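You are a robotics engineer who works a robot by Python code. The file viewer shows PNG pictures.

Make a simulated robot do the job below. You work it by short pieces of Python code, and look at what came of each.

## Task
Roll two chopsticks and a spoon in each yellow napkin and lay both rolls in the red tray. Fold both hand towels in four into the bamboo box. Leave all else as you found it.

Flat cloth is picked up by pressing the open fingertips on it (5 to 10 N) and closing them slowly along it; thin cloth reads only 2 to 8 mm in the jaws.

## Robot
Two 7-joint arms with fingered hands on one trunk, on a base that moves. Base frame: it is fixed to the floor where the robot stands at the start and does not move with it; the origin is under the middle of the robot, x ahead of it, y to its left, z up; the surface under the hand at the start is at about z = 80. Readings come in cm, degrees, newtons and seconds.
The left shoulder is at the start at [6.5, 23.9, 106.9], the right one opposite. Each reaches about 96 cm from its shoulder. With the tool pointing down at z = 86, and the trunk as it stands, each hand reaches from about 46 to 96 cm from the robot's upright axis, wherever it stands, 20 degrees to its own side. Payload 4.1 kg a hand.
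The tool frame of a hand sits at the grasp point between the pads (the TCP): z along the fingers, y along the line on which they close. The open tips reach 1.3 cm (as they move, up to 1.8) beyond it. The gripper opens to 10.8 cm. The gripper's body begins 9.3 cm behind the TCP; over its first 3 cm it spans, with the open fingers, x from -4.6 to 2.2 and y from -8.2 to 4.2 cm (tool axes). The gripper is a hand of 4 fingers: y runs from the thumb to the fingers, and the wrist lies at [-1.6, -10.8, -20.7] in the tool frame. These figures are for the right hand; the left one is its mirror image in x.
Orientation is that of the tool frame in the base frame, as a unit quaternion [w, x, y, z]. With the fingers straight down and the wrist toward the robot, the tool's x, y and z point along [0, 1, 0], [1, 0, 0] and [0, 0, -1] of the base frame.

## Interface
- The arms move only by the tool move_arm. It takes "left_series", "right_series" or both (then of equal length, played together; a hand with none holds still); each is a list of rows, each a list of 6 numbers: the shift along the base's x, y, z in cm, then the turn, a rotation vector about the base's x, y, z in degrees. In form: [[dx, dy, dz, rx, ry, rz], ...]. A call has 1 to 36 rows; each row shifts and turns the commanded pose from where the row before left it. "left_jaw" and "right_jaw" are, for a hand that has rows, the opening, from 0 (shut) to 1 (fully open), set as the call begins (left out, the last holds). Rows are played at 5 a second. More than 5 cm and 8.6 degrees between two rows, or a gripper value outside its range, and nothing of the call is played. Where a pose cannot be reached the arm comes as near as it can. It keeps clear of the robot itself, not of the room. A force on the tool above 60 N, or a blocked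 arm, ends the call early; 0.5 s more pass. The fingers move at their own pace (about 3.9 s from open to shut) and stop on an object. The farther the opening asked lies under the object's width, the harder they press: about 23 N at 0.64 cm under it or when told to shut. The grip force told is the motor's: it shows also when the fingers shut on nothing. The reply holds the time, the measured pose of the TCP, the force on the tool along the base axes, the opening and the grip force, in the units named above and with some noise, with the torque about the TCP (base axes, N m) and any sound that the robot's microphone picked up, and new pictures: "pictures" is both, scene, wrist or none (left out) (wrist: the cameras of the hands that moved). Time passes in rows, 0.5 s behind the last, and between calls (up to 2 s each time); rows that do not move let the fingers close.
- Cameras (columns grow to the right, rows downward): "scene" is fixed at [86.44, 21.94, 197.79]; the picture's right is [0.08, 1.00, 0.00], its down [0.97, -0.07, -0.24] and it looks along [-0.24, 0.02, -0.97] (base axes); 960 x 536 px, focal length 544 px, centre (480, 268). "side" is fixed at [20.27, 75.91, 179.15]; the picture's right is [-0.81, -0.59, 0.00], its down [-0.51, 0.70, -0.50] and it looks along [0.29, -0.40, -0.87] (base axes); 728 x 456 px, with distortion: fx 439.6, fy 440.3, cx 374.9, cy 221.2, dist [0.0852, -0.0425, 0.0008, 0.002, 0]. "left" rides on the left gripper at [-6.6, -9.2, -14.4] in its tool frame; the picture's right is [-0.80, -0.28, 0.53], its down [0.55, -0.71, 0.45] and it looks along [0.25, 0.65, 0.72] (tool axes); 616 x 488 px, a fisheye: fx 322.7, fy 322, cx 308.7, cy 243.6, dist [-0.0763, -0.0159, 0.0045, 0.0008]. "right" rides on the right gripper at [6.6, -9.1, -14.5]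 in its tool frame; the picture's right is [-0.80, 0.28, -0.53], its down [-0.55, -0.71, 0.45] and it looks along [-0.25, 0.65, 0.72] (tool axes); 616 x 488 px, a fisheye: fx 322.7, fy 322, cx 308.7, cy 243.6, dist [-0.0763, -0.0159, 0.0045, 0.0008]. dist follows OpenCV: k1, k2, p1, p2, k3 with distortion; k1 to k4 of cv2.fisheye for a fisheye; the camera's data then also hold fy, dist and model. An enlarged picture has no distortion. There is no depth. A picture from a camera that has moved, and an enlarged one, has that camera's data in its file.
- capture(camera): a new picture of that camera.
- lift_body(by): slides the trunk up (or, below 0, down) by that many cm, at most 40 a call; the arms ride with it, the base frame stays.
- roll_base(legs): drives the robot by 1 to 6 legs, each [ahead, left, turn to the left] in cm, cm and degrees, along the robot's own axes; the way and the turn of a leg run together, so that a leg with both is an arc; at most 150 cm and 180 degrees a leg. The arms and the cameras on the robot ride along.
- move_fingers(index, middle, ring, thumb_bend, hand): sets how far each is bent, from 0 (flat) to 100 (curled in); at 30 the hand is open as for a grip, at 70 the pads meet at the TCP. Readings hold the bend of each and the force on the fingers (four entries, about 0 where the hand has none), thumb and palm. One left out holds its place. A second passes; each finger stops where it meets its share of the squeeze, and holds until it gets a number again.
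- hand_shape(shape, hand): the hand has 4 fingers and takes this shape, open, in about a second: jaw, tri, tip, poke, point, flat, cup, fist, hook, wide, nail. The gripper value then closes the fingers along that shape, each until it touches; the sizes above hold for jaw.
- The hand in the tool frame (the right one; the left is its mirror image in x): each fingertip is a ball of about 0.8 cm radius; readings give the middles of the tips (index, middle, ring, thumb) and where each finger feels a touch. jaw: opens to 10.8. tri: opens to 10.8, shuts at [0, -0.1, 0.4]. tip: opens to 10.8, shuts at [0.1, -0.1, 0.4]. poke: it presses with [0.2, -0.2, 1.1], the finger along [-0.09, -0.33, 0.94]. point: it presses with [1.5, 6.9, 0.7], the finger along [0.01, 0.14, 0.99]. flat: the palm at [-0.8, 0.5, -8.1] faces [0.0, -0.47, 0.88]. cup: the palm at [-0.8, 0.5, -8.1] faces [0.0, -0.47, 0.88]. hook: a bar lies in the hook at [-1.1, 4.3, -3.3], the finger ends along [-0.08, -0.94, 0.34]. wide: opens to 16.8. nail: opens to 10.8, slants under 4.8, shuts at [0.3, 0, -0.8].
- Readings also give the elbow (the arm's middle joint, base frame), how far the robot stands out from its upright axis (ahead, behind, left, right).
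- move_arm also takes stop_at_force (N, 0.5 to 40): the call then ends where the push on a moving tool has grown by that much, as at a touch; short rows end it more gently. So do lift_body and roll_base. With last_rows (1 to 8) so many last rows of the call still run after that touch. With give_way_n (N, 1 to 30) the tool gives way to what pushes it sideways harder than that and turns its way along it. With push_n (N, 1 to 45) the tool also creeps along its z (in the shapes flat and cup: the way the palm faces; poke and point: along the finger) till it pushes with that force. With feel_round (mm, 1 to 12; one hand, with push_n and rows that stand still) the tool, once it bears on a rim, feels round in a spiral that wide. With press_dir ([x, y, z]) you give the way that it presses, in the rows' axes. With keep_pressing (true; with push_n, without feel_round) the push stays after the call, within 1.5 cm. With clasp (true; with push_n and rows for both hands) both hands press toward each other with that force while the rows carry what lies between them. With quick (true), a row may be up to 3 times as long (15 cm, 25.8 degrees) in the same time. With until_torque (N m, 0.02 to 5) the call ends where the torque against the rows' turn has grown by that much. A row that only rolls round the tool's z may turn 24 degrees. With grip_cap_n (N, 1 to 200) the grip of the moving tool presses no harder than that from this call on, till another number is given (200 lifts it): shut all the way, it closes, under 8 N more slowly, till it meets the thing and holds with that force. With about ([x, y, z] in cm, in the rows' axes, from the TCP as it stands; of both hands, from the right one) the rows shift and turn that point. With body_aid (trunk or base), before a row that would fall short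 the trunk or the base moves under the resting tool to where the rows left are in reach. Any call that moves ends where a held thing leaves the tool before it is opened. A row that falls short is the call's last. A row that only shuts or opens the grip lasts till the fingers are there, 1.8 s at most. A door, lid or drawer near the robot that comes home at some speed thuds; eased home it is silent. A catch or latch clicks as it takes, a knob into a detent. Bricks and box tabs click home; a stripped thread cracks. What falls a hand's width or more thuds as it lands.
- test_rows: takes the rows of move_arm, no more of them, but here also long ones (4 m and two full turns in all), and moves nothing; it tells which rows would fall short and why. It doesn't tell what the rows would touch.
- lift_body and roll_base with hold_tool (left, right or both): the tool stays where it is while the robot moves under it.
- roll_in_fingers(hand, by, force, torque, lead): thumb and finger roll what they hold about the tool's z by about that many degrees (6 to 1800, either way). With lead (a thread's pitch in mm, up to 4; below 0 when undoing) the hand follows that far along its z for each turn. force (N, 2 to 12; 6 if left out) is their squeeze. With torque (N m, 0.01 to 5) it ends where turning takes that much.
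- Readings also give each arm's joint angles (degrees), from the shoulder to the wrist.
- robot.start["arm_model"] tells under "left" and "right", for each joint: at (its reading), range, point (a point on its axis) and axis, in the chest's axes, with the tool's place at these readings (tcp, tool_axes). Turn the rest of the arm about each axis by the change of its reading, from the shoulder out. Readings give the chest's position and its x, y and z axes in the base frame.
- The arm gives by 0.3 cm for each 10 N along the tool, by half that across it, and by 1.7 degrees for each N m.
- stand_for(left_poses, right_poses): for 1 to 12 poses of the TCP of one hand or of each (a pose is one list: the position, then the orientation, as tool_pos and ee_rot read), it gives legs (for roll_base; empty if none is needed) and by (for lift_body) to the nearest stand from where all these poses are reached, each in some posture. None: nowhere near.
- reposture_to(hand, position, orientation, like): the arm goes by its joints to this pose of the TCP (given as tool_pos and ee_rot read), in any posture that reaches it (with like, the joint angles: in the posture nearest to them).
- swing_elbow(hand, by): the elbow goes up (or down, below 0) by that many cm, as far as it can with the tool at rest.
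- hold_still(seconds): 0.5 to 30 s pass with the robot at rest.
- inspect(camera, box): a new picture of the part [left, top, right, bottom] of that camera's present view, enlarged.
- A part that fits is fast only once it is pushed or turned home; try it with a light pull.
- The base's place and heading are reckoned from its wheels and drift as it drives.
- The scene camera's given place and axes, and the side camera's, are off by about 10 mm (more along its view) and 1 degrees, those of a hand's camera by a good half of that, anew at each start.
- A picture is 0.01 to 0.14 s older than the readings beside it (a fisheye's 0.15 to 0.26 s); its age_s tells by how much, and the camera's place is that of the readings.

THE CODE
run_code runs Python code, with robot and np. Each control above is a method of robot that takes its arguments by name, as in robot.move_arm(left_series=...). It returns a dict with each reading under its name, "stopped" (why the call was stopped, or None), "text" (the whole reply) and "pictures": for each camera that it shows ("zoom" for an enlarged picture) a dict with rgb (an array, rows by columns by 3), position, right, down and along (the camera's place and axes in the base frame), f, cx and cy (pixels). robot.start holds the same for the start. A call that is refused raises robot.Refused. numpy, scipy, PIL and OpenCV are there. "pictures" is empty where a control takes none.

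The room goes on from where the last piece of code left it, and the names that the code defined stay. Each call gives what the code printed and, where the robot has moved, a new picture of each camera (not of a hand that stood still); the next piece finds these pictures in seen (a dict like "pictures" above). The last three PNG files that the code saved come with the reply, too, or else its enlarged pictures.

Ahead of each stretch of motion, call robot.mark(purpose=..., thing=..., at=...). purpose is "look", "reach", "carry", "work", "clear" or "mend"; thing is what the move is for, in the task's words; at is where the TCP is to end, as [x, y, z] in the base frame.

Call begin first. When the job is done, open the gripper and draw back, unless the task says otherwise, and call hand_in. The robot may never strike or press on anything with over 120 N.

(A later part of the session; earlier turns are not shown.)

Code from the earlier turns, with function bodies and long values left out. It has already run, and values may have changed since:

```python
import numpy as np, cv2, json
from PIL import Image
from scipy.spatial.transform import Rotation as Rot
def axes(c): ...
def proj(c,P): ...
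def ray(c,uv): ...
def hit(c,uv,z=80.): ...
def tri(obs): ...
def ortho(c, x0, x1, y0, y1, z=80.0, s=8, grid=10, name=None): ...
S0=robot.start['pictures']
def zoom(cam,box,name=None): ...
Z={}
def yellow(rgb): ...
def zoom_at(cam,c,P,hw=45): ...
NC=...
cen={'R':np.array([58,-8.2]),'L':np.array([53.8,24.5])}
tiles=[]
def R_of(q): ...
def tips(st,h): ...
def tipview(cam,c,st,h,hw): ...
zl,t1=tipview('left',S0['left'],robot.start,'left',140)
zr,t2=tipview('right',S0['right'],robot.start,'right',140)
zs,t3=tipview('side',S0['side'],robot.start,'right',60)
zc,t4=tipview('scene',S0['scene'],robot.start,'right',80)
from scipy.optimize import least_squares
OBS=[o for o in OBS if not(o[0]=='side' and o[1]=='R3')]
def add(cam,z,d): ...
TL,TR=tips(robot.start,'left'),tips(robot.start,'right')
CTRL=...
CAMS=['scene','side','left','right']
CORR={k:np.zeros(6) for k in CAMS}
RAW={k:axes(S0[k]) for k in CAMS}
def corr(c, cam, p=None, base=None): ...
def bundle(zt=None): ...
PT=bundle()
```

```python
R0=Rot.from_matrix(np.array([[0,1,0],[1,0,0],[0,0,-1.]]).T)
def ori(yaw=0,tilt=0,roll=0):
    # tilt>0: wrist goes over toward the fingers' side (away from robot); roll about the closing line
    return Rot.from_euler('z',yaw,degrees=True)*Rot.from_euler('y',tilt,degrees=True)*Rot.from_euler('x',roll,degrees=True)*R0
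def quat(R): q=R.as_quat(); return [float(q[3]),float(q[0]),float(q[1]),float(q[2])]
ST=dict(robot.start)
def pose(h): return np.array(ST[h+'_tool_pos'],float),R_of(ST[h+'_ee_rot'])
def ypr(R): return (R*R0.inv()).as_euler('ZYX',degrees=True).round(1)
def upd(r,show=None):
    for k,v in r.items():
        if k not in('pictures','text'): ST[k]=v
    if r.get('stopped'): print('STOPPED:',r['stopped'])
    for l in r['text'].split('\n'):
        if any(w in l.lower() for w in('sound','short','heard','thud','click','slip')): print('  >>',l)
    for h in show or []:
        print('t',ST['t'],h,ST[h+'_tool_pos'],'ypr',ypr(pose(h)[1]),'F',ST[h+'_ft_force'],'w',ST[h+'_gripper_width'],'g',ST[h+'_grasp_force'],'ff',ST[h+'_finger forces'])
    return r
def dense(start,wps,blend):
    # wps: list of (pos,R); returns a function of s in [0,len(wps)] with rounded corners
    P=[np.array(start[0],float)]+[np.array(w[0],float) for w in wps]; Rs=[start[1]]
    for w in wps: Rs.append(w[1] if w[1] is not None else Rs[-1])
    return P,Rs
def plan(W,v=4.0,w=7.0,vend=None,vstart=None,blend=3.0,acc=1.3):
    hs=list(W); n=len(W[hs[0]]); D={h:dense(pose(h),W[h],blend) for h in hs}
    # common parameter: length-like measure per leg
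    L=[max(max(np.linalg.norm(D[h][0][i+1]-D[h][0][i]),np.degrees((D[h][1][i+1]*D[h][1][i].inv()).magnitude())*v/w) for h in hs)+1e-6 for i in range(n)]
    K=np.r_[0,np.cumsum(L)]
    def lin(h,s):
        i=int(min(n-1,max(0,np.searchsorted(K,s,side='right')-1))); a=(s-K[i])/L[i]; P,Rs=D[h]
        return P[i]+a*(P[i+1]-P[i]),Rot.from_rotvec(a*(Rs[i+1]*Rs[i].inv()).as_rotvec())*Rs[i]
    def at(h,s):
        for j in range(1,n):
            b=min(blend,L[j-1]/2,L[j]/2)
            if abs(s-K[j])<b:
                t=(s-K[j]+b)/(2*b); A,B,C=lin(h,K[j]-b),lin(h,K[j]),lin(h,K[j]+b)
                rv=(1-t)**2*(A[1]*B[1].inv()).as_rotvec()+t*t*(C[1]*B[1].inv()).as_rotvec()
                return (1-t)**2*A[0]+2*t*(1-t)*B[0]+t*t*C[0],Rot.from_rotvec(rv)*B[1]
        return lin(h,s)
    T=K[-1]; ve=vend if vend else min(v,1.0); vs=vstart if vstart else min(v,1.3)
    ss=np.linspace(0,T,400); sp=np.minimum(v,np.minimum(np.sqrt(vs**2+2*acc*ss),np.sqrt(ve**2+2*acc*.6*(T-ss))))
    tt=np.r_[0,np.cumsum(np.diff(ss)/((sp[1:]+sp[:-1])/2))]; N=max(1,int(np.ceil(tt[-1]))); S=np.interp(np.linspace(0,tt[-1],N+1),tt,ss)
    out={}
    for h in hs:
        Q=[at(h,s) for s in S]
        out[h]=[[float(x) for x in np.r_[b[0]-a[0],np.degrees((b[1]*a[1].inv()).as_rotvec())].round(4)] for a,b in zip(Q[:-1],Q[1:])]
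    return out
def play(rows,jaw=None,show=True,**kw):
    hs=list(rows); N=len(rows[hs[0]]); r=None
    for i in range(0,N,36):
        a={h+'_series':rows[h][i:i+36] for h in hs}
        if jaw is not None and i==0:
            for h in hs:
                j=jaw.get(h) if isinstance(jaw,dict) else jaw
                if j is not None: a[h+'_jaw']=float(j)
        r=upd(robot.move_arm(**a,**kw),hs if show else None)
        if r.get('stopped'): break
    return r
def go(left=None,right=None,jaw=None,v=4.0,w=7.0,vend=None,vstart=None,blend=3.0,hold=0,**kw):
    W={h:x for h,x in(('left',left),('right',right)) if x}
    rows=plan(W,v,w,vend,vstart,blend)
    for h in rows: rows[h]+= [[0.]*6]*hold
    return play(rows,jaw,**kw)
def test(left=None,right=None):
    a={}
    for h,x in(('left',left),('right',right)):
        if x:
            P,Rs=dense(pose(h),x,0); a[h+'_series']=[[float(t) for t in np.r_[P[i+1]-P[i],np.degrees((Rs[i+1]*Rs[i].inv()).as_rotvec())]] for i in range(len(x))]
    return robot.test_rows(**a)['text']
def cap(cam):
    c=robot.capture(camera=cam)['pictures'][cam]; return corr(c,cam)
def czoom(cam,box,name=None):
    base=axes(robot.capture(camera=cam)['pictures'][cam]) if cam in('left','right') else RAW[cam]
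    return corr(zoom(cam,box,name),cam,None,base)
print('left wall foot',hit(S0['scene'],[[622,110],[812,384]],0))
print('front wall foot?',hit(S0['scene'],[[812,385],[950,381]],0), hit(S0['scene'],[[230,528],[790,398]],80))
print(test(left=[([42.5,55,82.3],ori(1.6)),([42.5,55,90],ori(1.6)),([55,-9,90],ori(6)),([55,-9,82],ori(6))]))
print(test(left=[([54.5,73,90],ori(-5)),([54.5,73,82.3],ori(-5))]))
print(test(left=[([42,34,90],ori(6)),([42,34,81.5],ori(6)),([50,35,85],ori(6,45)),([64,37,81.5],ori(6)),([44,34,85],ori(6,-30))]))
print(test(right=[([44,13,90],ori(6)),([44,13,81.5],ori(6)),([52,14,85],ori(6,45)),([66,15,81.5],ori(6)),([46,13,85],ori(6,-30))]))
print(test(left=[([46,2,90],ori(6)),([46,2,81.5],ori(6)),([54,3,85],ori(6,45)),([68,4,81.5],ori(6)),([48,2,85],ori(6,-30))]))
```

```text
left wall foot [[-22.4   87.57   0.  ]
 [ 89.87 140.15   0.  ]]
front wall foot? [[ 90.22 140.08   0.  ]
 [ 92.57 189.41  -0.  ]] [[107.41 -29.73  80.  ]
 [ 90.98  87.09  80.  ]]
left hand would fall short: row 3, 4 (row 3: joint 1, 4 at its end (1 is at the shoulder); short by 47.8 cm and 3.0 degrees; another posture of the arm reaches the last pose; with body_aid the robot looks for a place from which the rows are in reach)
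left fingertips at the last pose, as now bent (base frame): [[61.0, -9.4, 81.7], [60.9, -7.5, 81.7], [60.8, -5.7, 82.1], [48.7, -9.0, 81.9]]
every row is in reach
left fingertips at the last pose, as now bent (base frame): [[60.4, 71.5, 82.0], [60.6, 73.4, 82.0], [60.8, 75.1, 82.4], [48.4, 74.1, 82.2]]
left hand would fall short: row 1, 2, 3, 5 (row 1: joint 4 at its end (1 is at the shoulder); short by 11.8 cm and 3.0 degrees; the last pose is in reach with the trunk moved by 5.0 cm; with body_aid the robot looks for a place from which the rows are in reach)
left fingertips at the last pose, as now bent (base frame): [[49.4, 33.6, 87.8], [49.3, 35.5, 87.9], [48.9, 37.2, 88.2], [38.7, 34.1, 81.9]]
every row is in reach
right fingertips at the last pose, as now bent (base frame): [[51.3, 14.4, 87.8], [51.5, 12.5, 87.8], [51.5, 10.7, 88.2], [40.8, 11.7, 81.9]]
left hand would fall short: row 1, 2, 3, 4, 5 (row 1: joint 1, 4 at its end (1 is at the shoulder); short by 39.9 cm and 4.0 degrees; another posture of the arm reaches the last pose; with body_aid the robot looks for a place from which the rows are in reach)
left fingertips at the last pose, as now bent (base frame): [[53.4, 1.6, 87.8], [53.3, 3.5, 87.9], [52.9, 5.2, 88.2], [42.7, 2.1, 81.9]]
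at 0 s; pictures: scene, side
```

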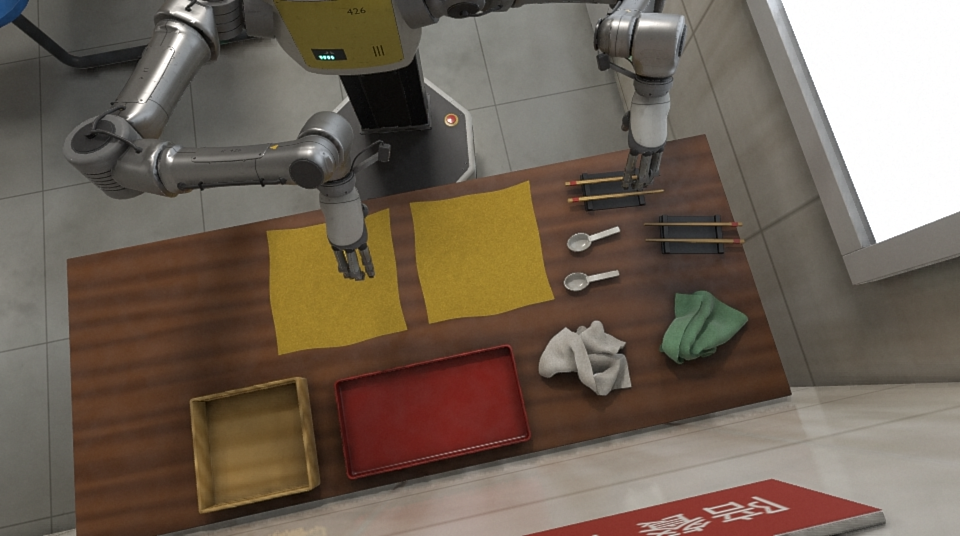

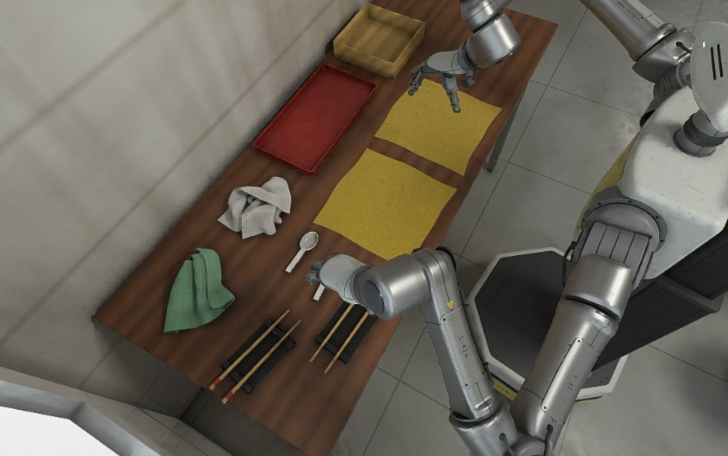

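```python
AM=robot.start['arm_model']
def rodr(a,t):
    K=np.array([[0,-a[2],a[1]],[a[2],0,-a[0]],[-a[1],a[0],0]]); return np.eye(3)+np.sin(t)*K+(1-np.cos(t))*K@K
MD={h:dict(at=np.array(m['at']),rg=np.array(m['range']),p=np.array(m['point']),a=np.array(m['axis'])/np.linalg.norm(m['axis'],axis=1)[:,None],tcp=np.array(m['tcp']),R=np.array(m['tool_axes']).T) for h,m in AM.items()}
def fk(h,q):
    m=MD[h]; R=np.eye(3); t=np.zeros(3); P=[];A=[]
    for i in range(7):
        P.append(R@m['p'][i]+t); A.append(R@m['a'][i]); Ri=rodr(m['a'][i],np.radians(q[i]-m['at'][i]))
        t=t+R@(m['p'][i]-Ri@m['p'][i]); R=R@Ri
    return R@m['tcp']+t,R@m['R'],np.array(P),np.array(A)
def ik(h,p,R,q0,chest,it=60,margin=2):
    m=MD[h]; q=np.array(q0,float); p=np.array(p)-chest; Rt=R.as_matrix(); lo=m['rg'][:,0]+margin; hi=m['rg'][:,1]-margin
    for k in range(it):
        x,Rx,P,A=fk(h,q); e=np.r_[p-x,20*Rot.from_matrix(Rt@Rx.T).as_rotvec()]
        if np.linalg.norm(e)<.03: break
        J=np.vstack([np.cross(A,x-P).T,20*A.T]); free=np.ones(7,bool)
        for _ in range(3):
            Jf=J*free; dq=np.degrees(Jf.T@np.linalg.solve(Jf@Jf.T+1.0*np.eye(6),e))
            bad=((q>=hi-1e-6)&(dq>0))|((q<=lo+1e-6)&(dq<0))
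            if not bad.any(): break
            free&=~bad
        dq*=min(1,15/max(1e-9,abs(dq).max())); q=np.clip(q+dq,lo,hi)
    return q,np.linalg.norm(e),P[3]+chest
def follow(h,wps,chest,q0=None,start=None):
    q=np.array(ST[h+'_joint angles'] if q0 is None else q0,float); x,Rx,_,_=fk(h,q); cur=(x+chest,Rot.from_matrix(Rx))
    for p,R in wps:
        p=np.array(p,float); rv=(R*cur[1].inv()).as_rotvec(); n=int(max(np.linalg.norm(p-cur[0])/4,np.degrees(np.linalg.norm(rv))/8))+1; worst=0
        for a in np.arange(1,n+1)/n:
            q,e,el=ik(h,cur[0]+a*(p-cur[0]),Rot.from_rotvec(a*rv)*cur[1],q,chest); worst=max(worst,e)
        cur=(p,R); print('  ',h,p,ypr(R),'err %.1f'%worst,q.round(0),'elbow',el.round(0))
    return q
for dz in (10,20):
    ch=np.array(ST['chest position'])+[0,0,dz]; print('dz',dz)
    follow('left',[([42.5,55,82.3],ori(1.6)),([55,40,90],ori(6)),([55,-9,90],ori(6)),([55,-9,82],ori(6)),([46,2,81.5],ori(6)),([55,3,84],ori(6,45)),([68,4,81.5],ori(6)),([48,2,85],ori(6,-30)),([42,34,81.5],ori(6)),([51,35,84],ori(6,45)),([64,37,81.5],ori(6)),([44,34,85],ori(6,-30)),([54.5,73,82.3],ori(-5)),([85,12,84],ori(6,-25))],ch)
    follow('right',[([48,-18,81.5],ori(6)),([57,-17,84],ori(6,45)),([71,-16,81.5],ori(6)),([50,-18,85],ori(6,-30)),([44,13,81.5],ori(6)),([53,14,84],ori(6,45)),([66,15,81.5],ori(6)),([46,13,85],ori(6,-30)),([90,11,84],ori(6,-25))],ch)
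```

```text
dz 10
   left [42.5 55.  82.3] [1.6 0.  0. ] err 0.0 [-21.  53.  17. 125.  49. -68.  16.] elbow [-2. 55. 96.]
   left [55. 40. 90.] [6. 0. 0.] err 0.0 [ 12.  52.  -7. 129.  37. -90.  42.] elbow [17. 54. 94.]
   left [55. -9. 90.] [6. 0. 0.] err 0.0 [  60.   13.  -67.  112.   26. -113.   95.] elbow [43. 24. 99.]
   left [55. -9. 82.] [6. 0. 0.] err 0.0 [  55.   14.  -74.  107.   19. -104.   96.] elbow [41. 25. 96.]
   left [46.   2.  81.5] [6. 0. 0.] err 0.0 [  45.   27.  -78.  132.   13. -112.  100.] elbow [36. 35. 93.]
   left [55.  3. 84.] [ 6. 45.  0.] err 0.0 [  55.   24.  -49.   97.   68. -109.   77.] elbow [41. 32. 99.]
   left [68.   4.  81.5] [6. 0. 0.] err 0.0 [ 54.  27. -64.  98.  23. -86.  80.] elbow [40. 34. 98.]
   left [48.  2. 85.] [  6. -30.   0.] err 0.0 [  39.   24.  -86.  126.  -29. -113.   91.] elbow [33. 34. 89.]
   left [42.  34.  81.5] [6. 0. 0.] err 0.6 [   8.  -16.   23.  142.   -6. -107.  -22.] elbow [15. 15. 80.]
   left [51. 35. 84.] [ 6. 45.  0.] err 0.8 [  61.  -15.   68.   88.  -59. -113.  -43.] elbow [39. 11. 98.]
   left [64.  37.  81.5] [6. 0. 0.] err 0.0 [ 59. -20.  70.  99. -29. -83. -47.] elbow [37.  9. 97.]
   left [44. 34. 85.] [  6. -30.   0.] err 0.0 [-24.  35. -15. 142. -18. -53.  46.] elbow [-6. 44. 87.]
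   left [54.5 73.  82.3] [-5.  0.  0.] err 0.0 [ 14.  85. -29.  76. 102. -39. -21.] elbow [ 14.  62. 113.]
   left [85. 12. 84.] [  6. -25.   0.] err 0.0 [ 48.  20. -46.  69.  -7. -56.  68.] elbow [39. 30. 94.]
   right [ 48.  -18.   81.5] [6. 0. 0.] err 0.0 [  67.   64.  -83.  131. -145.   70.  -92.] elbow [ 35. -51. 115.]
   right [ 57. -17.  84.] [ 6. 45.  0.] err 0.0 [  77.   47.  -87.   75.  -82.   78. -145.] elbow [ 43. -42. 116.]
   right [ 71.  -16.   81.5] [6. 0. 0.] err 0.0 [  77.   50.  -88.   83. -123.   47. -119.] elbow [ 42. -43. 116.]
   right [ 50. -18.  85.] [  6. -30.   0.] err 1.5 [  -7.   21.   -1.  137. -162.   61. -170.] elbow [  5. -38.  81.]
   right [44.  13.  81.5] [6. 0. 0.] err 3.9 [  84.   12.  -88.  106. -137.   90.  -71.] elbow [ 47. -18. 113.]
   right [53. 14. 84.] [ 6. 45.  0.] err 0.0 [  80.    9.  -76.   53.  -92.   87. -128.] elbow [ 46. -17. 111.]
   right [66.  15.  81.5] [6. 0. 0.] err 0.0 [  86.   12.  -87.   66. -127.   63. -102.] elbow [ 47. -18. 114.]
   right [46. 13. 85.] [  6. -30.   0.] err 0.0 [  91.    3.  -99.  114. -158.  110.  -54.] elbow [ 46. -12. 115.]
   right [90. 11. 84.] [  6. -25.   0.] err 2.0 [  81.   -7.  -52.    4. -161.   23. -129.] elbow [ 44. -11. 109.]
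dz 20
   left [42.5 55.  82.3] [1.6 0.  0. ] err 0.0 [-20.  45.   9. 116.  41. -59.   9.] elbow [ -2.  51. 101.]
   left [55. 40. 90.] [6. 0. 0.] err 0.0 [  5.  39.  -7. 121.  24. -83.  31.] elbow [14. 47. 97.]
   left [55. -9. 90.] [6. 0. 0.] err 0.0 [  30.   -6.  -50.   98.  -14. -103.   61.] elbow [27. 16. 95.]
   left [55. -9. 82.] [6. 0. 0.] err 0.0 [ 26.  -4. -54.  90. -15. -91.  66.] elbow [25. 18. 93.]
   left [46.   2.  81.5] [6. 0. 0.] err 0.0 [ 11.  10. -56. 114. -19. -96.  62.] elbow [16. 28. 90.]
   left [55.  3. 84.] [ 6. 45.  0.] err 0.0 [  40.    8.  -36.   85.   39. -113.   58.] elbow [34. 25. 99.]
   left [68.   4.  81.5] [6. 0. 0.] err 0.0 [ 37.  14. -50.  84.   4. -78.  65.] elbow [33. 28. 98.]
   left [48.  2. 85.] [  6. -30.   0.] err 0.0 [ 14.  18. -72. 110. -47. -87.  82.] elbow [18. 33. 91.]
   left [42.  34.  81.5] [6. 0. 0.] err 0.0 [ -1.  68. -50. 131.  -0. -62.  81.] elbow [  9.  58. 110.]
   left [51. 35. 84.] [ 6. 45.  0.] err 0.0 [ 40.  61. -56. 102.  74. -85.  51.] elbow [ 29.  54. 114.]
   left [64.  37.  81.5] [6. 0. 0.] err 0.0 [ 28.  58. -53. 100.  24. -54.  65.] elbow [ 24.  54. 109.]
   left [44. 34. 85.] [  6. -30.   0.] err 0.0 [-18.  56. -37. 123. -47. -48.  95.] elbow [ -1.  54. 105.]
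   left [54.5 73.  82.3] [-5.  0.  0.] err 0.0 [ 28.  78. -74.  49. -11.  30. 100.] elbow [ 19.  60. 119.]
   left [85. 12. 84.] [  6. -25.   0.] err 0.0 [  66.   27. -102.   59.    3.  -46.  118.] elbow [ 44.  31. 114.]
   right [ 48.  -18.   81.5] [6. 0. 0.] err 0.0 [  59.   57.  -90.  122. -158.   65.  -88.] elbow [ 36. -50. 119.]
   right [ 57. -17.  84.] [ 6. 45.  0.] err 0.0 [  72.   41.  -95.   67.  -82.   68. -149.] elbow [ 44. -39. 121.]
   right [ 71.  -16.   81.5] [6. 0. 0.] err 0.0 [  73.   42.  -97.   74. -129.   38. -112.] elbow [ 44. -39. 122.]
   right [ 50. -18.  85.] [  6. -30.   0.] err 2.4 [ -12.   24.   -7.  124. -162.   41. -170.] elbow [  1. -39.  92.]
   right [44.  13.  81.5] [6. 0. 0.] err 6.5 [  74.    9.  -94.   98. -147.   85.  -72.] elbow [ 45. -18. 116.]
   right [53. 14. 84.] [ 6. 45.  0.] err 0.0 [  73.    3.  -78.   43.  -97.   80. -134.] elbow [ 44. -15. 115.]
   right [66.  15.  81.5] [6. 0. 0.] err 0.0 [  78.    5.  -91.   55. -133.   55. -101.] elbow [ 45. -15. 118.]
   right [46. 13. 85.] [  6. -30.   0.] err 0.0 [  86.   -4. -112.  103. -161.  104.  -46.] elbow [ 44.  -9. 120.]
   right [90. 11. 84.] [  6. -25.   0.] err 7.4 [  71.   -3.  -58.   19. -162.   28. -105.] elbow [ 42.  -7. 116.]
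at 0 s; pictures: none, as the robot has not moved
```

```python
robot.mark(purpose='reach',thing='two chopsticks on the near rest',at=[42.5,55.2,82.2])
upd(robot.lift_body(by=19,hold_tool='left'),['left','right'])
upd(robot.hand_shape(shape='tri',hand='left'),['left']); print(ST['left_fingertips'])
r=go(left=[([42.5,55.2,86.5],ori(1.6))],jaw=0.6,hold=2)
print(ST['left_fingertips'],ST['left_joint angles'],ST['chest position'])
print(r['text'])
```

```text
t 3.3 left [42.6, 54.3, 99.34] ypr [-0.   0.1 -0.1] F [-0.2, -1.3, -0.3] w 10.76 g 0.0 ff [0.1, 0.1, 0.0, 0.1, 0.0, 0.1]
t 3.3 right [56.18, 2.32, 117.76] ypr [-0.   0.1 -0.2] F [-2.7, 0.0, 1.1] w 10.79 g 0.1 ff [0.0, 0.0, 0.0, 0.0, 0.0, 0.0]
t 4.2 left [42.6, 54.32, 99.39] ypr [-0.   0.1 -0.1] F [-0.2, -1.3, -0.3] w 10.53 g 0.1 ff [0.0, 0.0, 0.0, 0.1, 0.1, 0.0]
[[-1.06, 6.08, 0.44], [0.99, 6.2, 0.35], [2.54, -0.68, -5.48], [0.67, -6.1, 0.23]]
t 6.7 left [42.36, 55.13, 86.7] ypr [ 1.3  0.1 -0.1] F [0.3, -1.4, 2.6] w 6.5 g 0.1 ff [0.0, 0.1, 0.0, 0.0, 0.1, 0.0]
[[-0.92, 3.98, 0.43], [0.88, 4.0, 0.41], [2.74, -0.72, -6.08], [0.36, -3.95, 0.27]] [-21.4, 50.0, 13.8, 122.1, 45.8, -63.7, 12.8] [0.35, 0.22, 125.71]
t: 6.7
left_tool_pos: [42.36, 55.13, 86.7]
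left_ee_rot: [0.0, 0.699, 0.715, -0.001]
left_ft_force: [0.3, -1.4, 2.6]
left_mean force: [0.52, -1.54, 2.45]
left_wrist_torque: [0.31, 0.31, 0.22]
left_gripper_width: 6.5
left_grasp_force: 0.1
left_shape: tri
left_bend: [46.0, 46.0, 95.0, 46.0]
left_finger forces: [0.0, 0.1, 0.0, 0.0, 0.1, 0.0]
left_fingertips: [[-0.92, 3.98, 0.43], [0.88, 4.0, 0.41], [2.74, -0.72, -6.08], [0.36, -3.95, 0.27]]
left_joint angles: [-21.4, 50.0, 13.8, 122.1, 45.8, -63.7, 12.8]
left_elbow: [-2.5, 53.4, 102.9]
right_tool_pos: [56.19, 2.34, 117.83]
right_ee_rot: [0.0, 0.707, 0.707, -0.001]
right_ft_force: [-2.3, 0.1, 1.5]
right_mean force: [-2.29, 0.09, 1.5]
right_wrist_torque: [-0.25, -0.19, -0.03]
right_gripper_width: 10.79
right_grasp_force: 0.0
right_shape: jaw
right_bend: [30.0, 30.0, 30.0, 30.0]
right_finger forces: [0.0, 0.1, 0.1, 0.0, 0.0, 0.1]
right_fingertips: [[0.94, 6.1, 0.38], [-1.09, 6.24, 0.42], [-2.78, 6.24, -0.03], [-0.74, -6.09, 0.22]]
right_joint angles: [99.1, 39.9, -67.4, 103.7, -110.3, 92.3, -96.6]
right_elbow: [44.9, -32.7, 138.4]
left joints allow a turn about the tool's z of: [210.0, -250.0]
trunk travel left (down, up): [-76.5, 17.5]
robot x, y, heading: [0.12, 0.02, 0.1]
stands out: [64.0, 29.0, 61.0, 38.0]
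chest position: [0.35, 0.22, 125.71]
chest axes: [[1.0, 0.0, -0.0028], [0.0, 1.0, -0.0017], [0.0028, 0.0017, 1.0]]
at 7 s; pictures: scene, right, left, side
```

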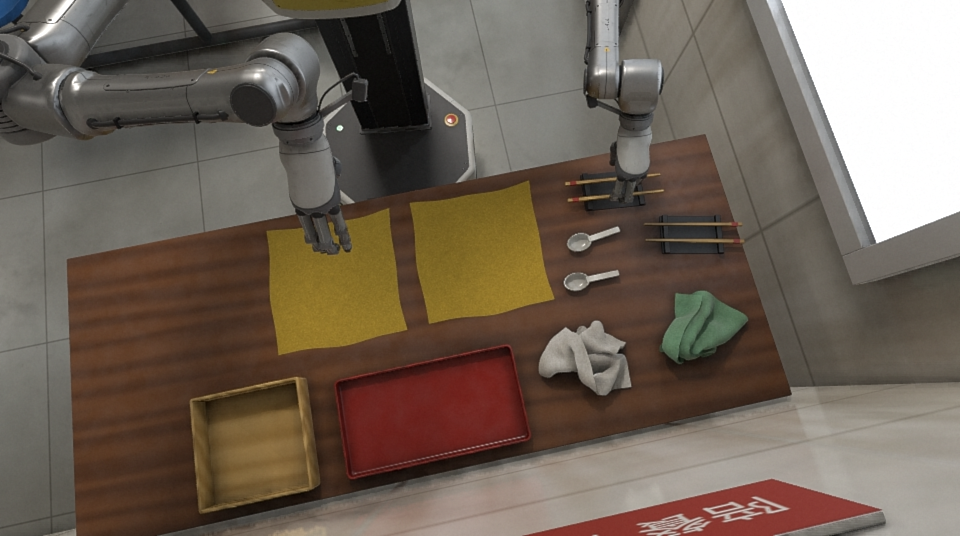

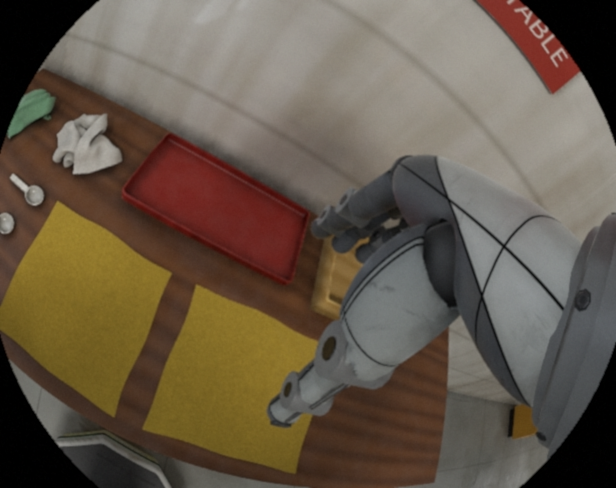

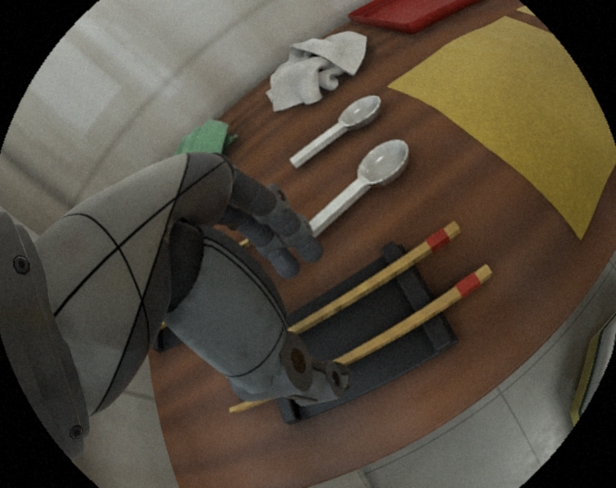

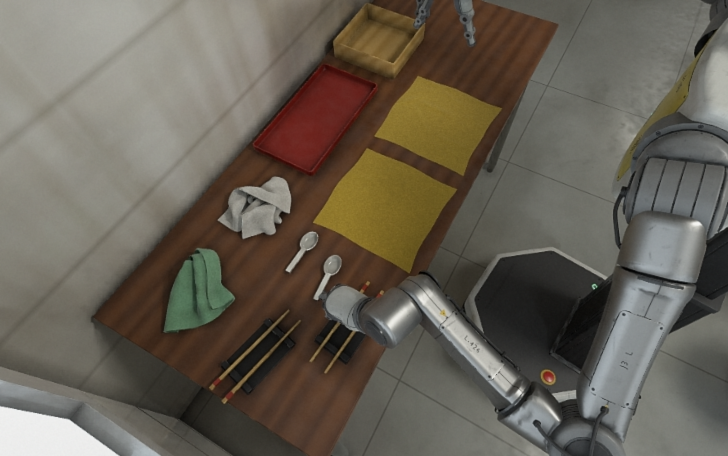

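```python
c=robot.capture(camera='left')['pictures']['left']; baseL=axes(c)
z=zoom('left',[290,190,510,410]); zc_=corr(z,'left',None,baseL); t=z['rgb'].copy()
for k in('A1e','A2e','S1e'):
    u,v=proj(zc_,PT[k])[0]; cv2.circle(t,(int(u),int(v)),4,(0,0,255),1)
Image.fromarray(t).resize((1232,1232),Image.LANCZOS).save('a.png')
Z['l_b']=z
```

```text
at 7 s; pictures: a.png
```

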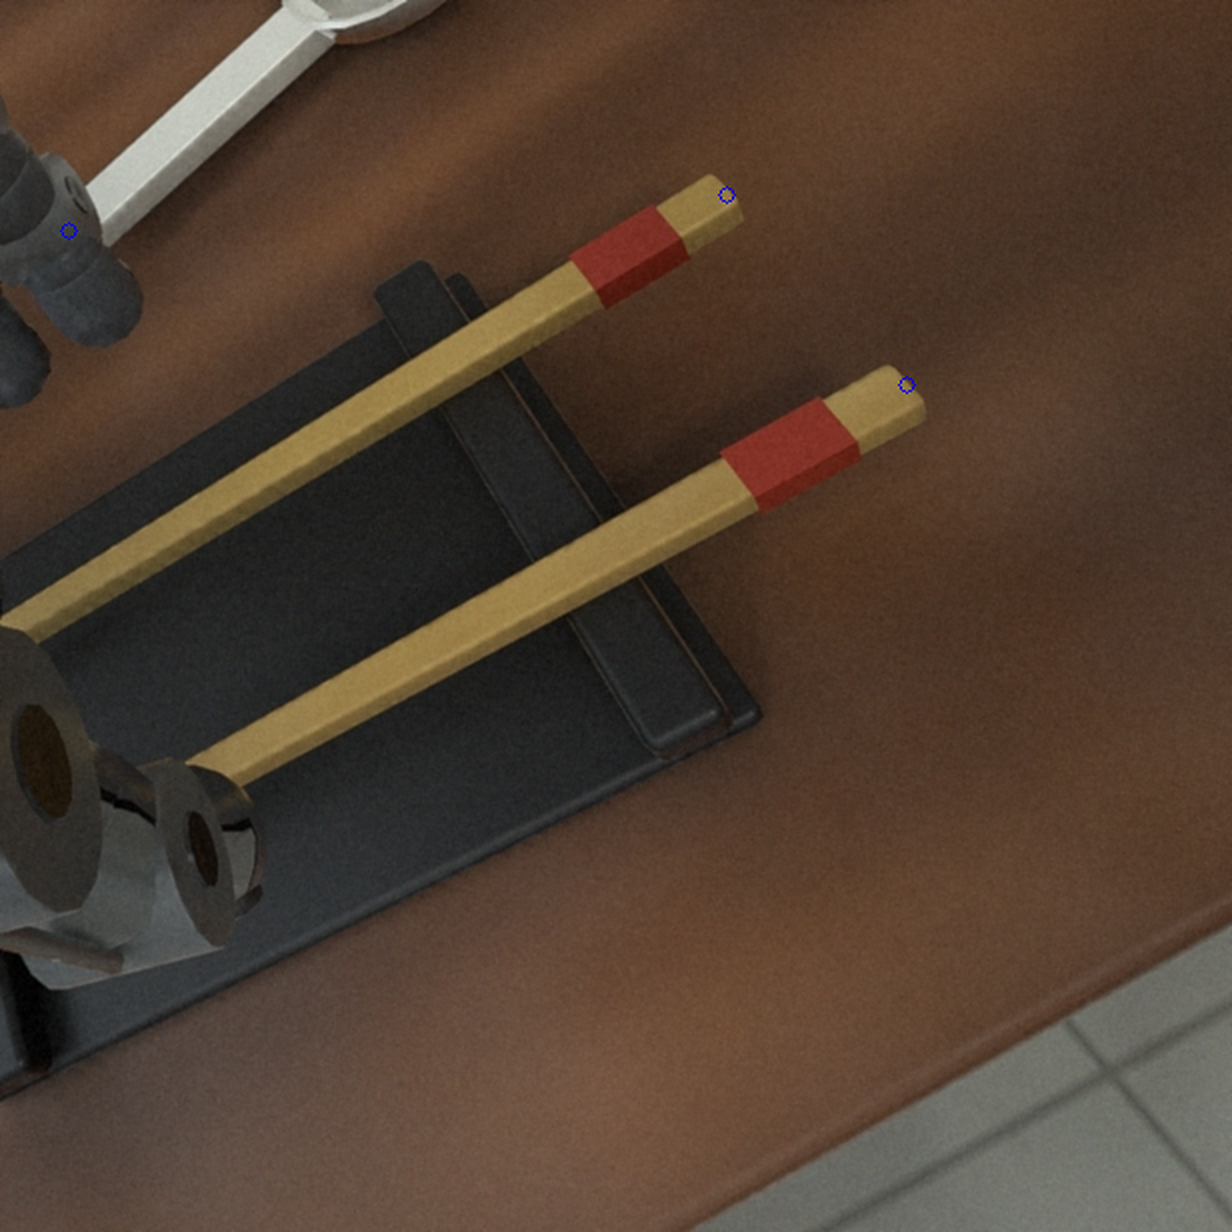

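```python
OBS.append(['left','A2e',z,(361,95),baseL]); OBS.append(['left','A1e',z,(453,191),baseL])
r=go(left=[([42.5,55.2,82.0],ori(1.6))],v=1.5,vend=.5,stop_at_force=6)
print(ST['left_fingertips'])
r=play({'left':[[0.]*6]*10},jaw=0,grip_cap_n=9)
print(ST['left_fingertips'],ST['left_bend'])
z=czoom('left',[230,190,510,440],'a.png')
z=czoom('scene',[545,160,705,250],'b.png')
```

```text
t 9.0 left [42.49, 55.2, 81.92] ypr [ 1.7 -0.2  0.2] F [0.3, -1.6, 0.9] w 6.5 g 0.2 ff [0.0, 0.0, 0.0, 0.0, 0.0, 0.0]
[[-0.92, 3.98, 0.43], [0.88, 4.0, 0.41], [2.74, -0.72, -6.08], [0.36, -3.95, 0.27]]
t 13.7 left [42.5, 55.21, 81.96] ypr [ 1.8 -0.3  0.3] F [0.4, -1.4, 1.0] w 0.32 g 9.1 ff [5.6, 4.1, 0.0, 0.0, 9.5, 0.1]
[[-0.95, 0.79, 0.5], [0.9, 0.81, 0.41], [2.65, -0.42, -7.1], [-0.03, -1.64, 0.42]] [69.0, 70.0, 100.0, 65.0]
at 14 s; pictures: scene, left, side, a.png, b.png
```

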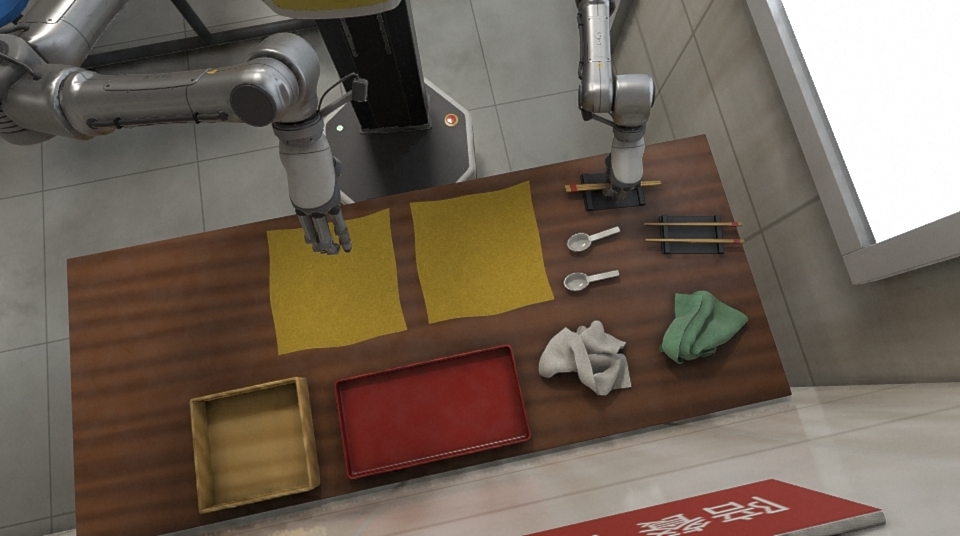

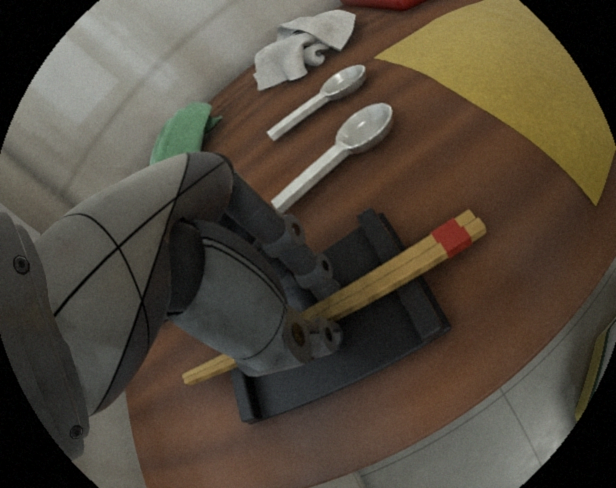

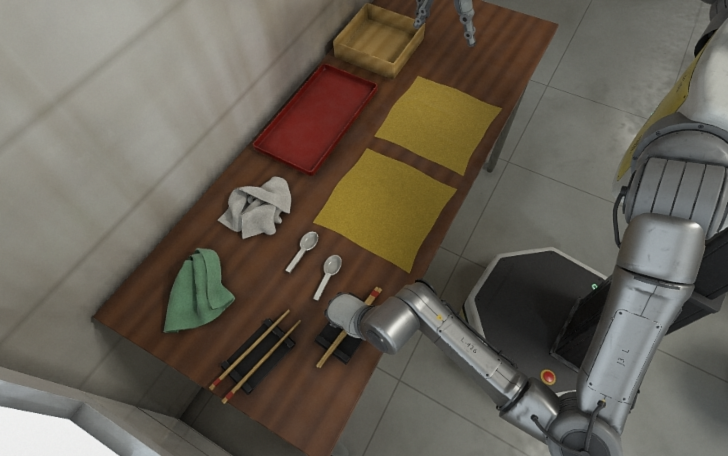

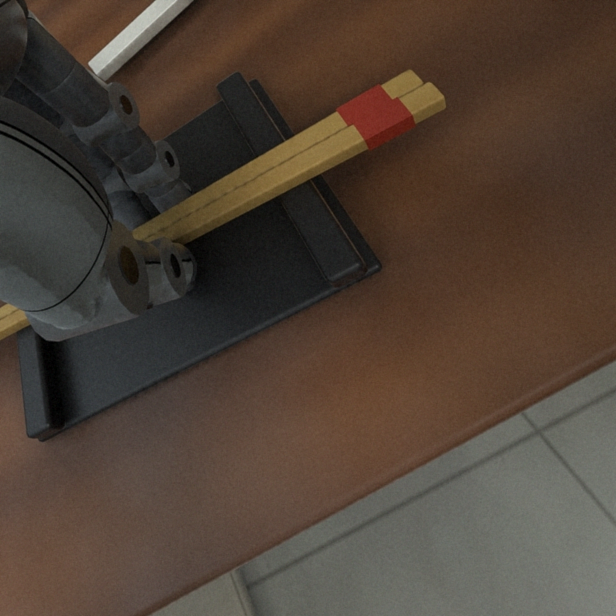

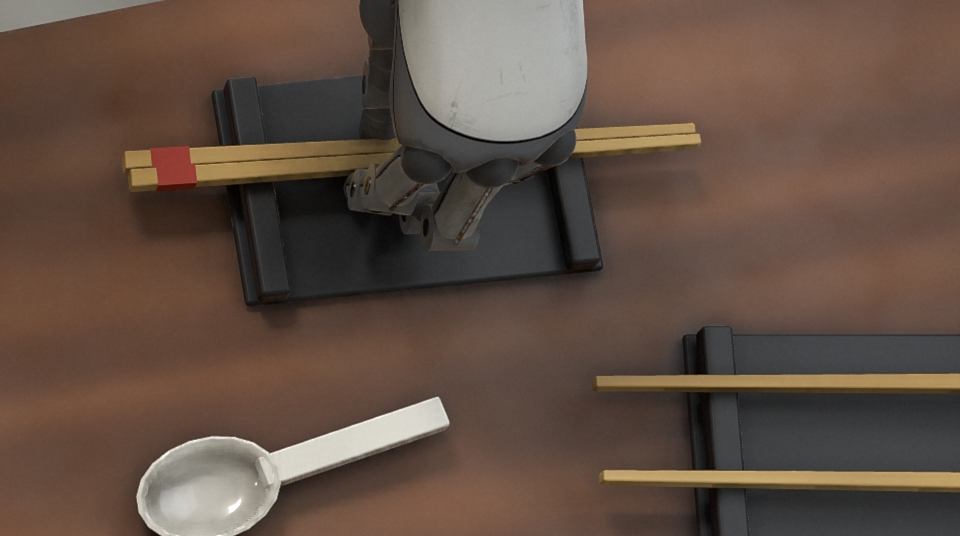

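```python
E=hit(z,[(126,168),(698,132)],82.2); print('pair ends',E,'yaw',np.degrees(np.arctan2(-(E[1]-E[0])[0],(E[1]-E[0])[1])),'mid',E.mean(0))
ZT=80.15
zN=czoom('scene',[250,165,580,365])
ortho(zN,35,80,-30,45,z=80.3,s=16,grid=5,name='a.png')
def frame(yaw): a=np.radians(yaw); return np.array([np.cos(a),np.sin(a),0]),np.array([-np.sin(a),np.cos(a),0])
U,V=frame(6.2)
NL=np.mean([PT['L%d'%i] for i in range(4)],0); NR=np.mean([PT['R%d'%i] for i in range(4)],0); print(NL,NR)
def outline(z,N,zz=80.3,mask=None):
    m=yellow(z['rgb']) if mask is None else mask; vv,uu=np.nonzero(m); w=hit(z,np.c_[uu,vv],zz)-N; u=w@U; v=w@V
    for v0 in(-12.5,-10,-5,0,5,10,12.5):
        k=(abs(v-v0)<.3)&(abs(u)<20)
        if k.any(): print('v',v0,'u %.2f..%.2f'%(u[k].min(),u[k].max()))
    for u0 in(-12,-6,0,6,12):
        k=(abs(u-u0)<.3)&(abs(v)<16.5)
        if k.any(): print('u',u0,'v %.2f..%.2f'%(v[k].min(),v[k].max()))
outline(zN,NL); outline(zN,NR)
```

```text
pair ends [[41.84 44.92 82.2 ]
 [42.13 66.85 82.2 ]] yaw -0.7576291664014736 mid [41.985 55.885 82.2  ]
[54.275  24.6075 80.315 ] [58.38  -8.01  80.315]
v -12.5 u -13.94..14.15
v -10 u -13.67..14.04
v -5 u -13.32..14.39
v 0 u -13.40..14.85
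v 5 u -13.22..14.46
v 10 u -13.66..14.09
v 12.5 u -14.07..14.04
u -12 v -13.85..13.82
u -6 v -14.01..13.57
u 0 v -14.65..13.59
u 6 v -14.44..13.21
u 12 v -14.11..13.60
v -12.5 u -13.91..14.23
v -10 u -13.63..14.12
v -5 u -9.19..14.42
v 0 u -13.31..14.94
v 5 u -13.15..14.53
v 10 u -13.55..14.17
v 12.5 u -14.06..14.09
u -12 v -13.89..13.91
u -6 v -13.98..13.64
u 0 v -14.56..13.62
u 6 v -14.40..13.23
u 12 v -14.10..13.69
at 14 s; pictures: a.png
```

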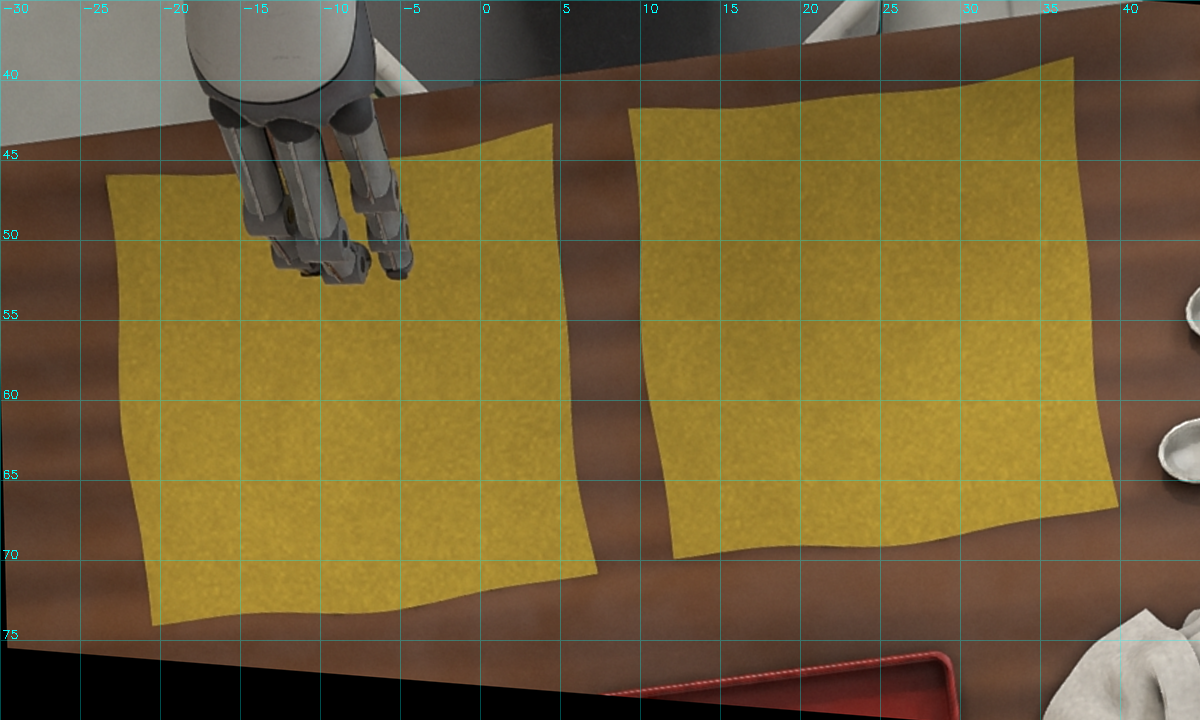

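```python
def NP(N,u,v,z): p=N+U*u+V*v; p[2]=z; return p
off=Rot.from_euler('z',6.9,degrees=True).apply([-0.52,0.68,0])
T=NP(NL,-3.0,-0.3,81.75)-off; print(T)
robot.mark(purpose='carry',thing='two chopsticks to the left yellow napkin',at=T.round(1).tolist())
r=go(left=[([42.5,55.2,87.5],ori(1.8)),(T+[0,0,5.5],ori(8.7)),(T+[0,0,1.0],ori(8.7))],v=3.5)
z=czoom('scene',[400,170,570,330],'a.png')
z2=czoom('left',[150,190,510,480],'b.png')
```

```text
[51.92287378 23.37265281 81.75      ]
t 17.2 left [51.95, 23.31, 82.81] ypr [ 8.8  0.2 -0.1] F [2.5, -0.2, 1.8] w 0.35 g 9.0 ff [5.4, 4.2, 0.0, 0.0, 9.4, 0.1]
at 17 s; pictures: scene, left, side, a.png, b.png
```

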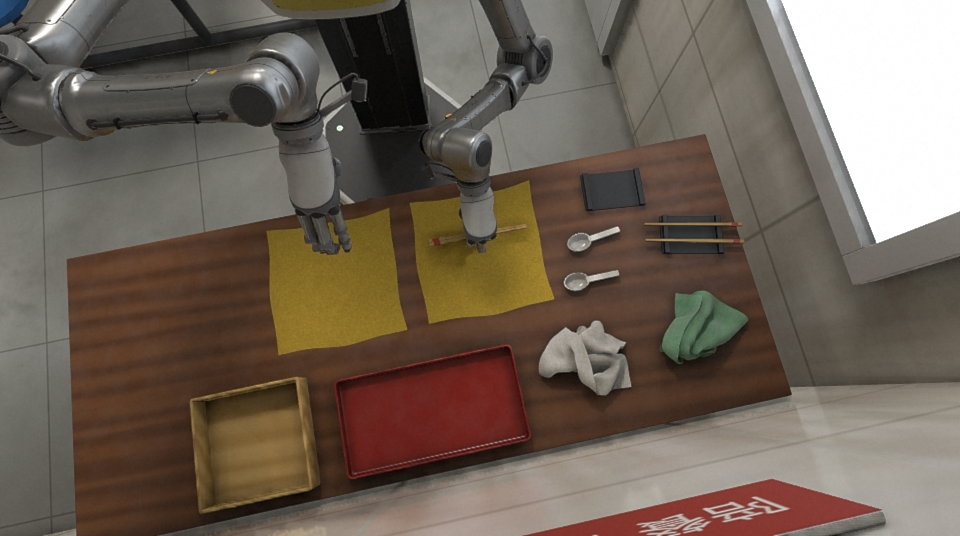

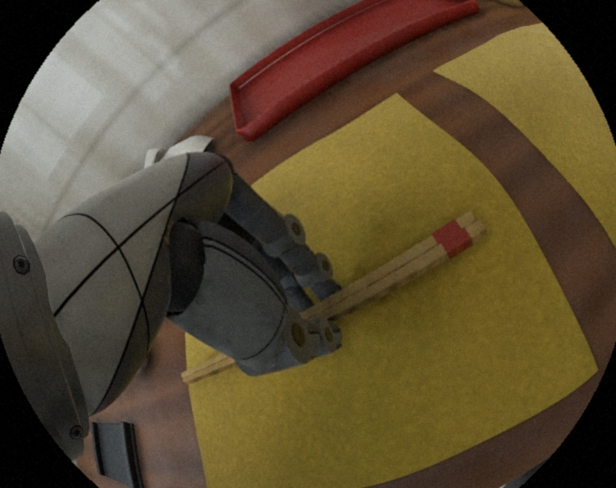

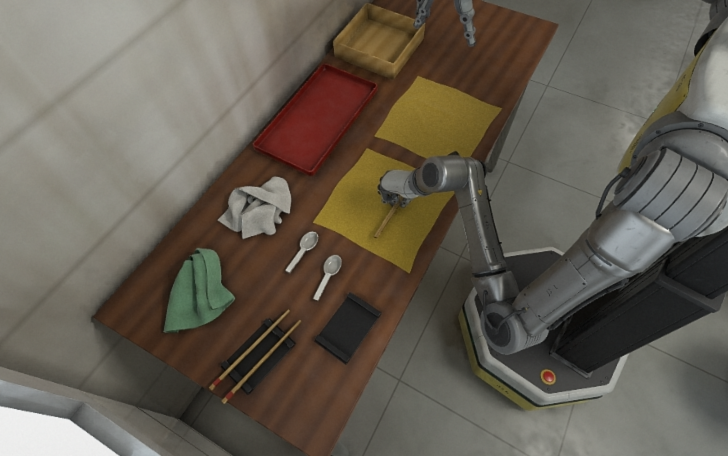

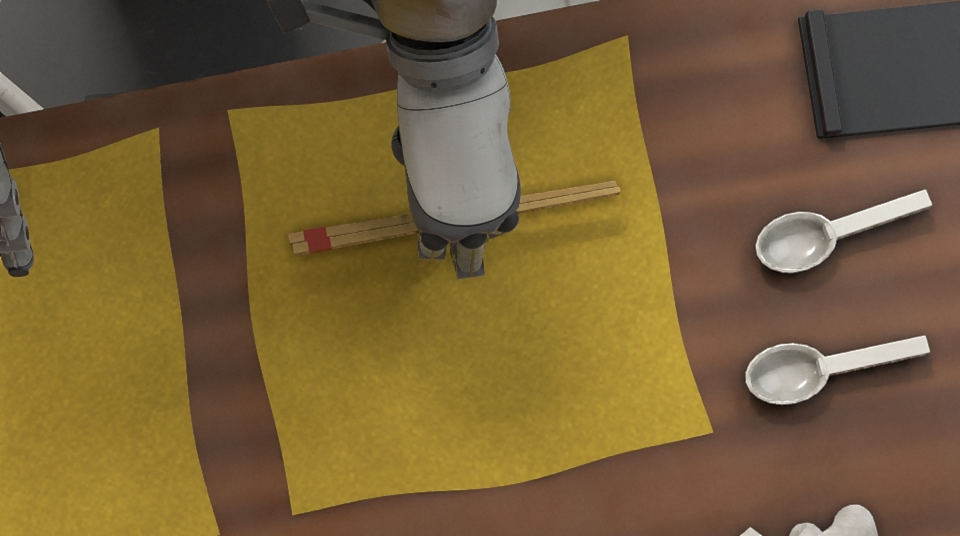

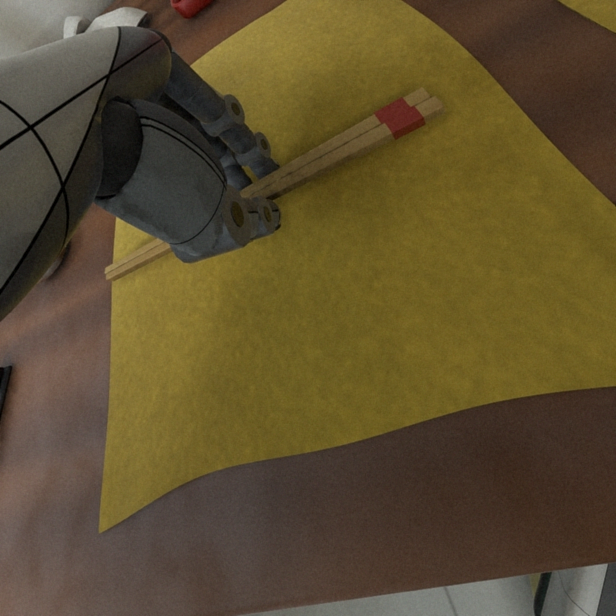

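```python
SP={}
SP[1]=hit(z,[(927,200),(835,229),(757,253)],81.75); SP[2]=hit(z,[(927,346),(827,365),(746,380)],81.75)
for k in SP:
    d=SP[k][0]-SP[k][2]; print(SP[k],'yaw',np.degrees(np.arctan2(-d[0],d[1])),np.linalg.norm(d))
r=go(left=[(T+[0,0,-0.1],ori(8.7))],v=.5,vend=.3,stop_at_force=5)
robot.mark(purpose='clear',thing='two chopsticks',at=(T+[0,0,5]).round(1).tolist())
r=play({'left':[[0.]*6]*4},jaw=0.27)
d=SP[1][0]-SP[1][2]; d/=np.linalg.norm(d); G=SP[1][1]+d*2.3; yawS=np.degrees(np.arctan2(-d[0],d[1])); G[2]=81.8; print(G,yawS)
robot.mark(purpose='reach',thing='spoon',at=G.round(1).tolist())
r=go(left=[(T+[0,0,5.5],ori(8.7)),(G+[0,0,6],ori(yawS)),(G+[0,0,3],ori(yawS))],v=3.5)
z=czoom('scene',[400,170,570,330],'a.png')
z2=czoom('left',[230,160,510,440],'b.png')
```

```text
[[52.43 55.64 81.75]
 [53.94 49.28 81.75]
 [55.18 43.92 81.75]] yaw 13.205091593329296 12.038309682011008
[[62.34 54.27 81.75]
 [63.09 47.59 81.75]
 [63.66 42.21 81.75]] yaw 6.246315620990095 12.13202373884918
t 18.3 left [51.94, 23.38, 81.61] ypr [ 8.8  0.2 -0.3] F [1.5, -0.9, 1.7] w 0.41 g 9.1 ff [5.2, 4.7, 0.0, 0.0, 9.8, 0.0]
t 20.3 left [51.93, 23.39, 81.62] ypr [ 8.8  0.2 -0.1] F [1.4, -0.9, 2.0] w 2.81 g 0.0 ff [0.0, 0.0, 0.0, 0.1, 0.1, 0.1]
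[53.41459401 51.5191848  81.8       ] 13.205091593329296
t 23.4 left [53.43, 51.54, 84.74] ypr [13.1  0.1  0.1] F [2.0, -0.1, 1.3] w 2.81 g 0.0 ff [0.0, 0.0, 0.1, 0.0, 0.0, 0.0]
at 23 s; pictures: scene, left, side, a.png, b.png
```

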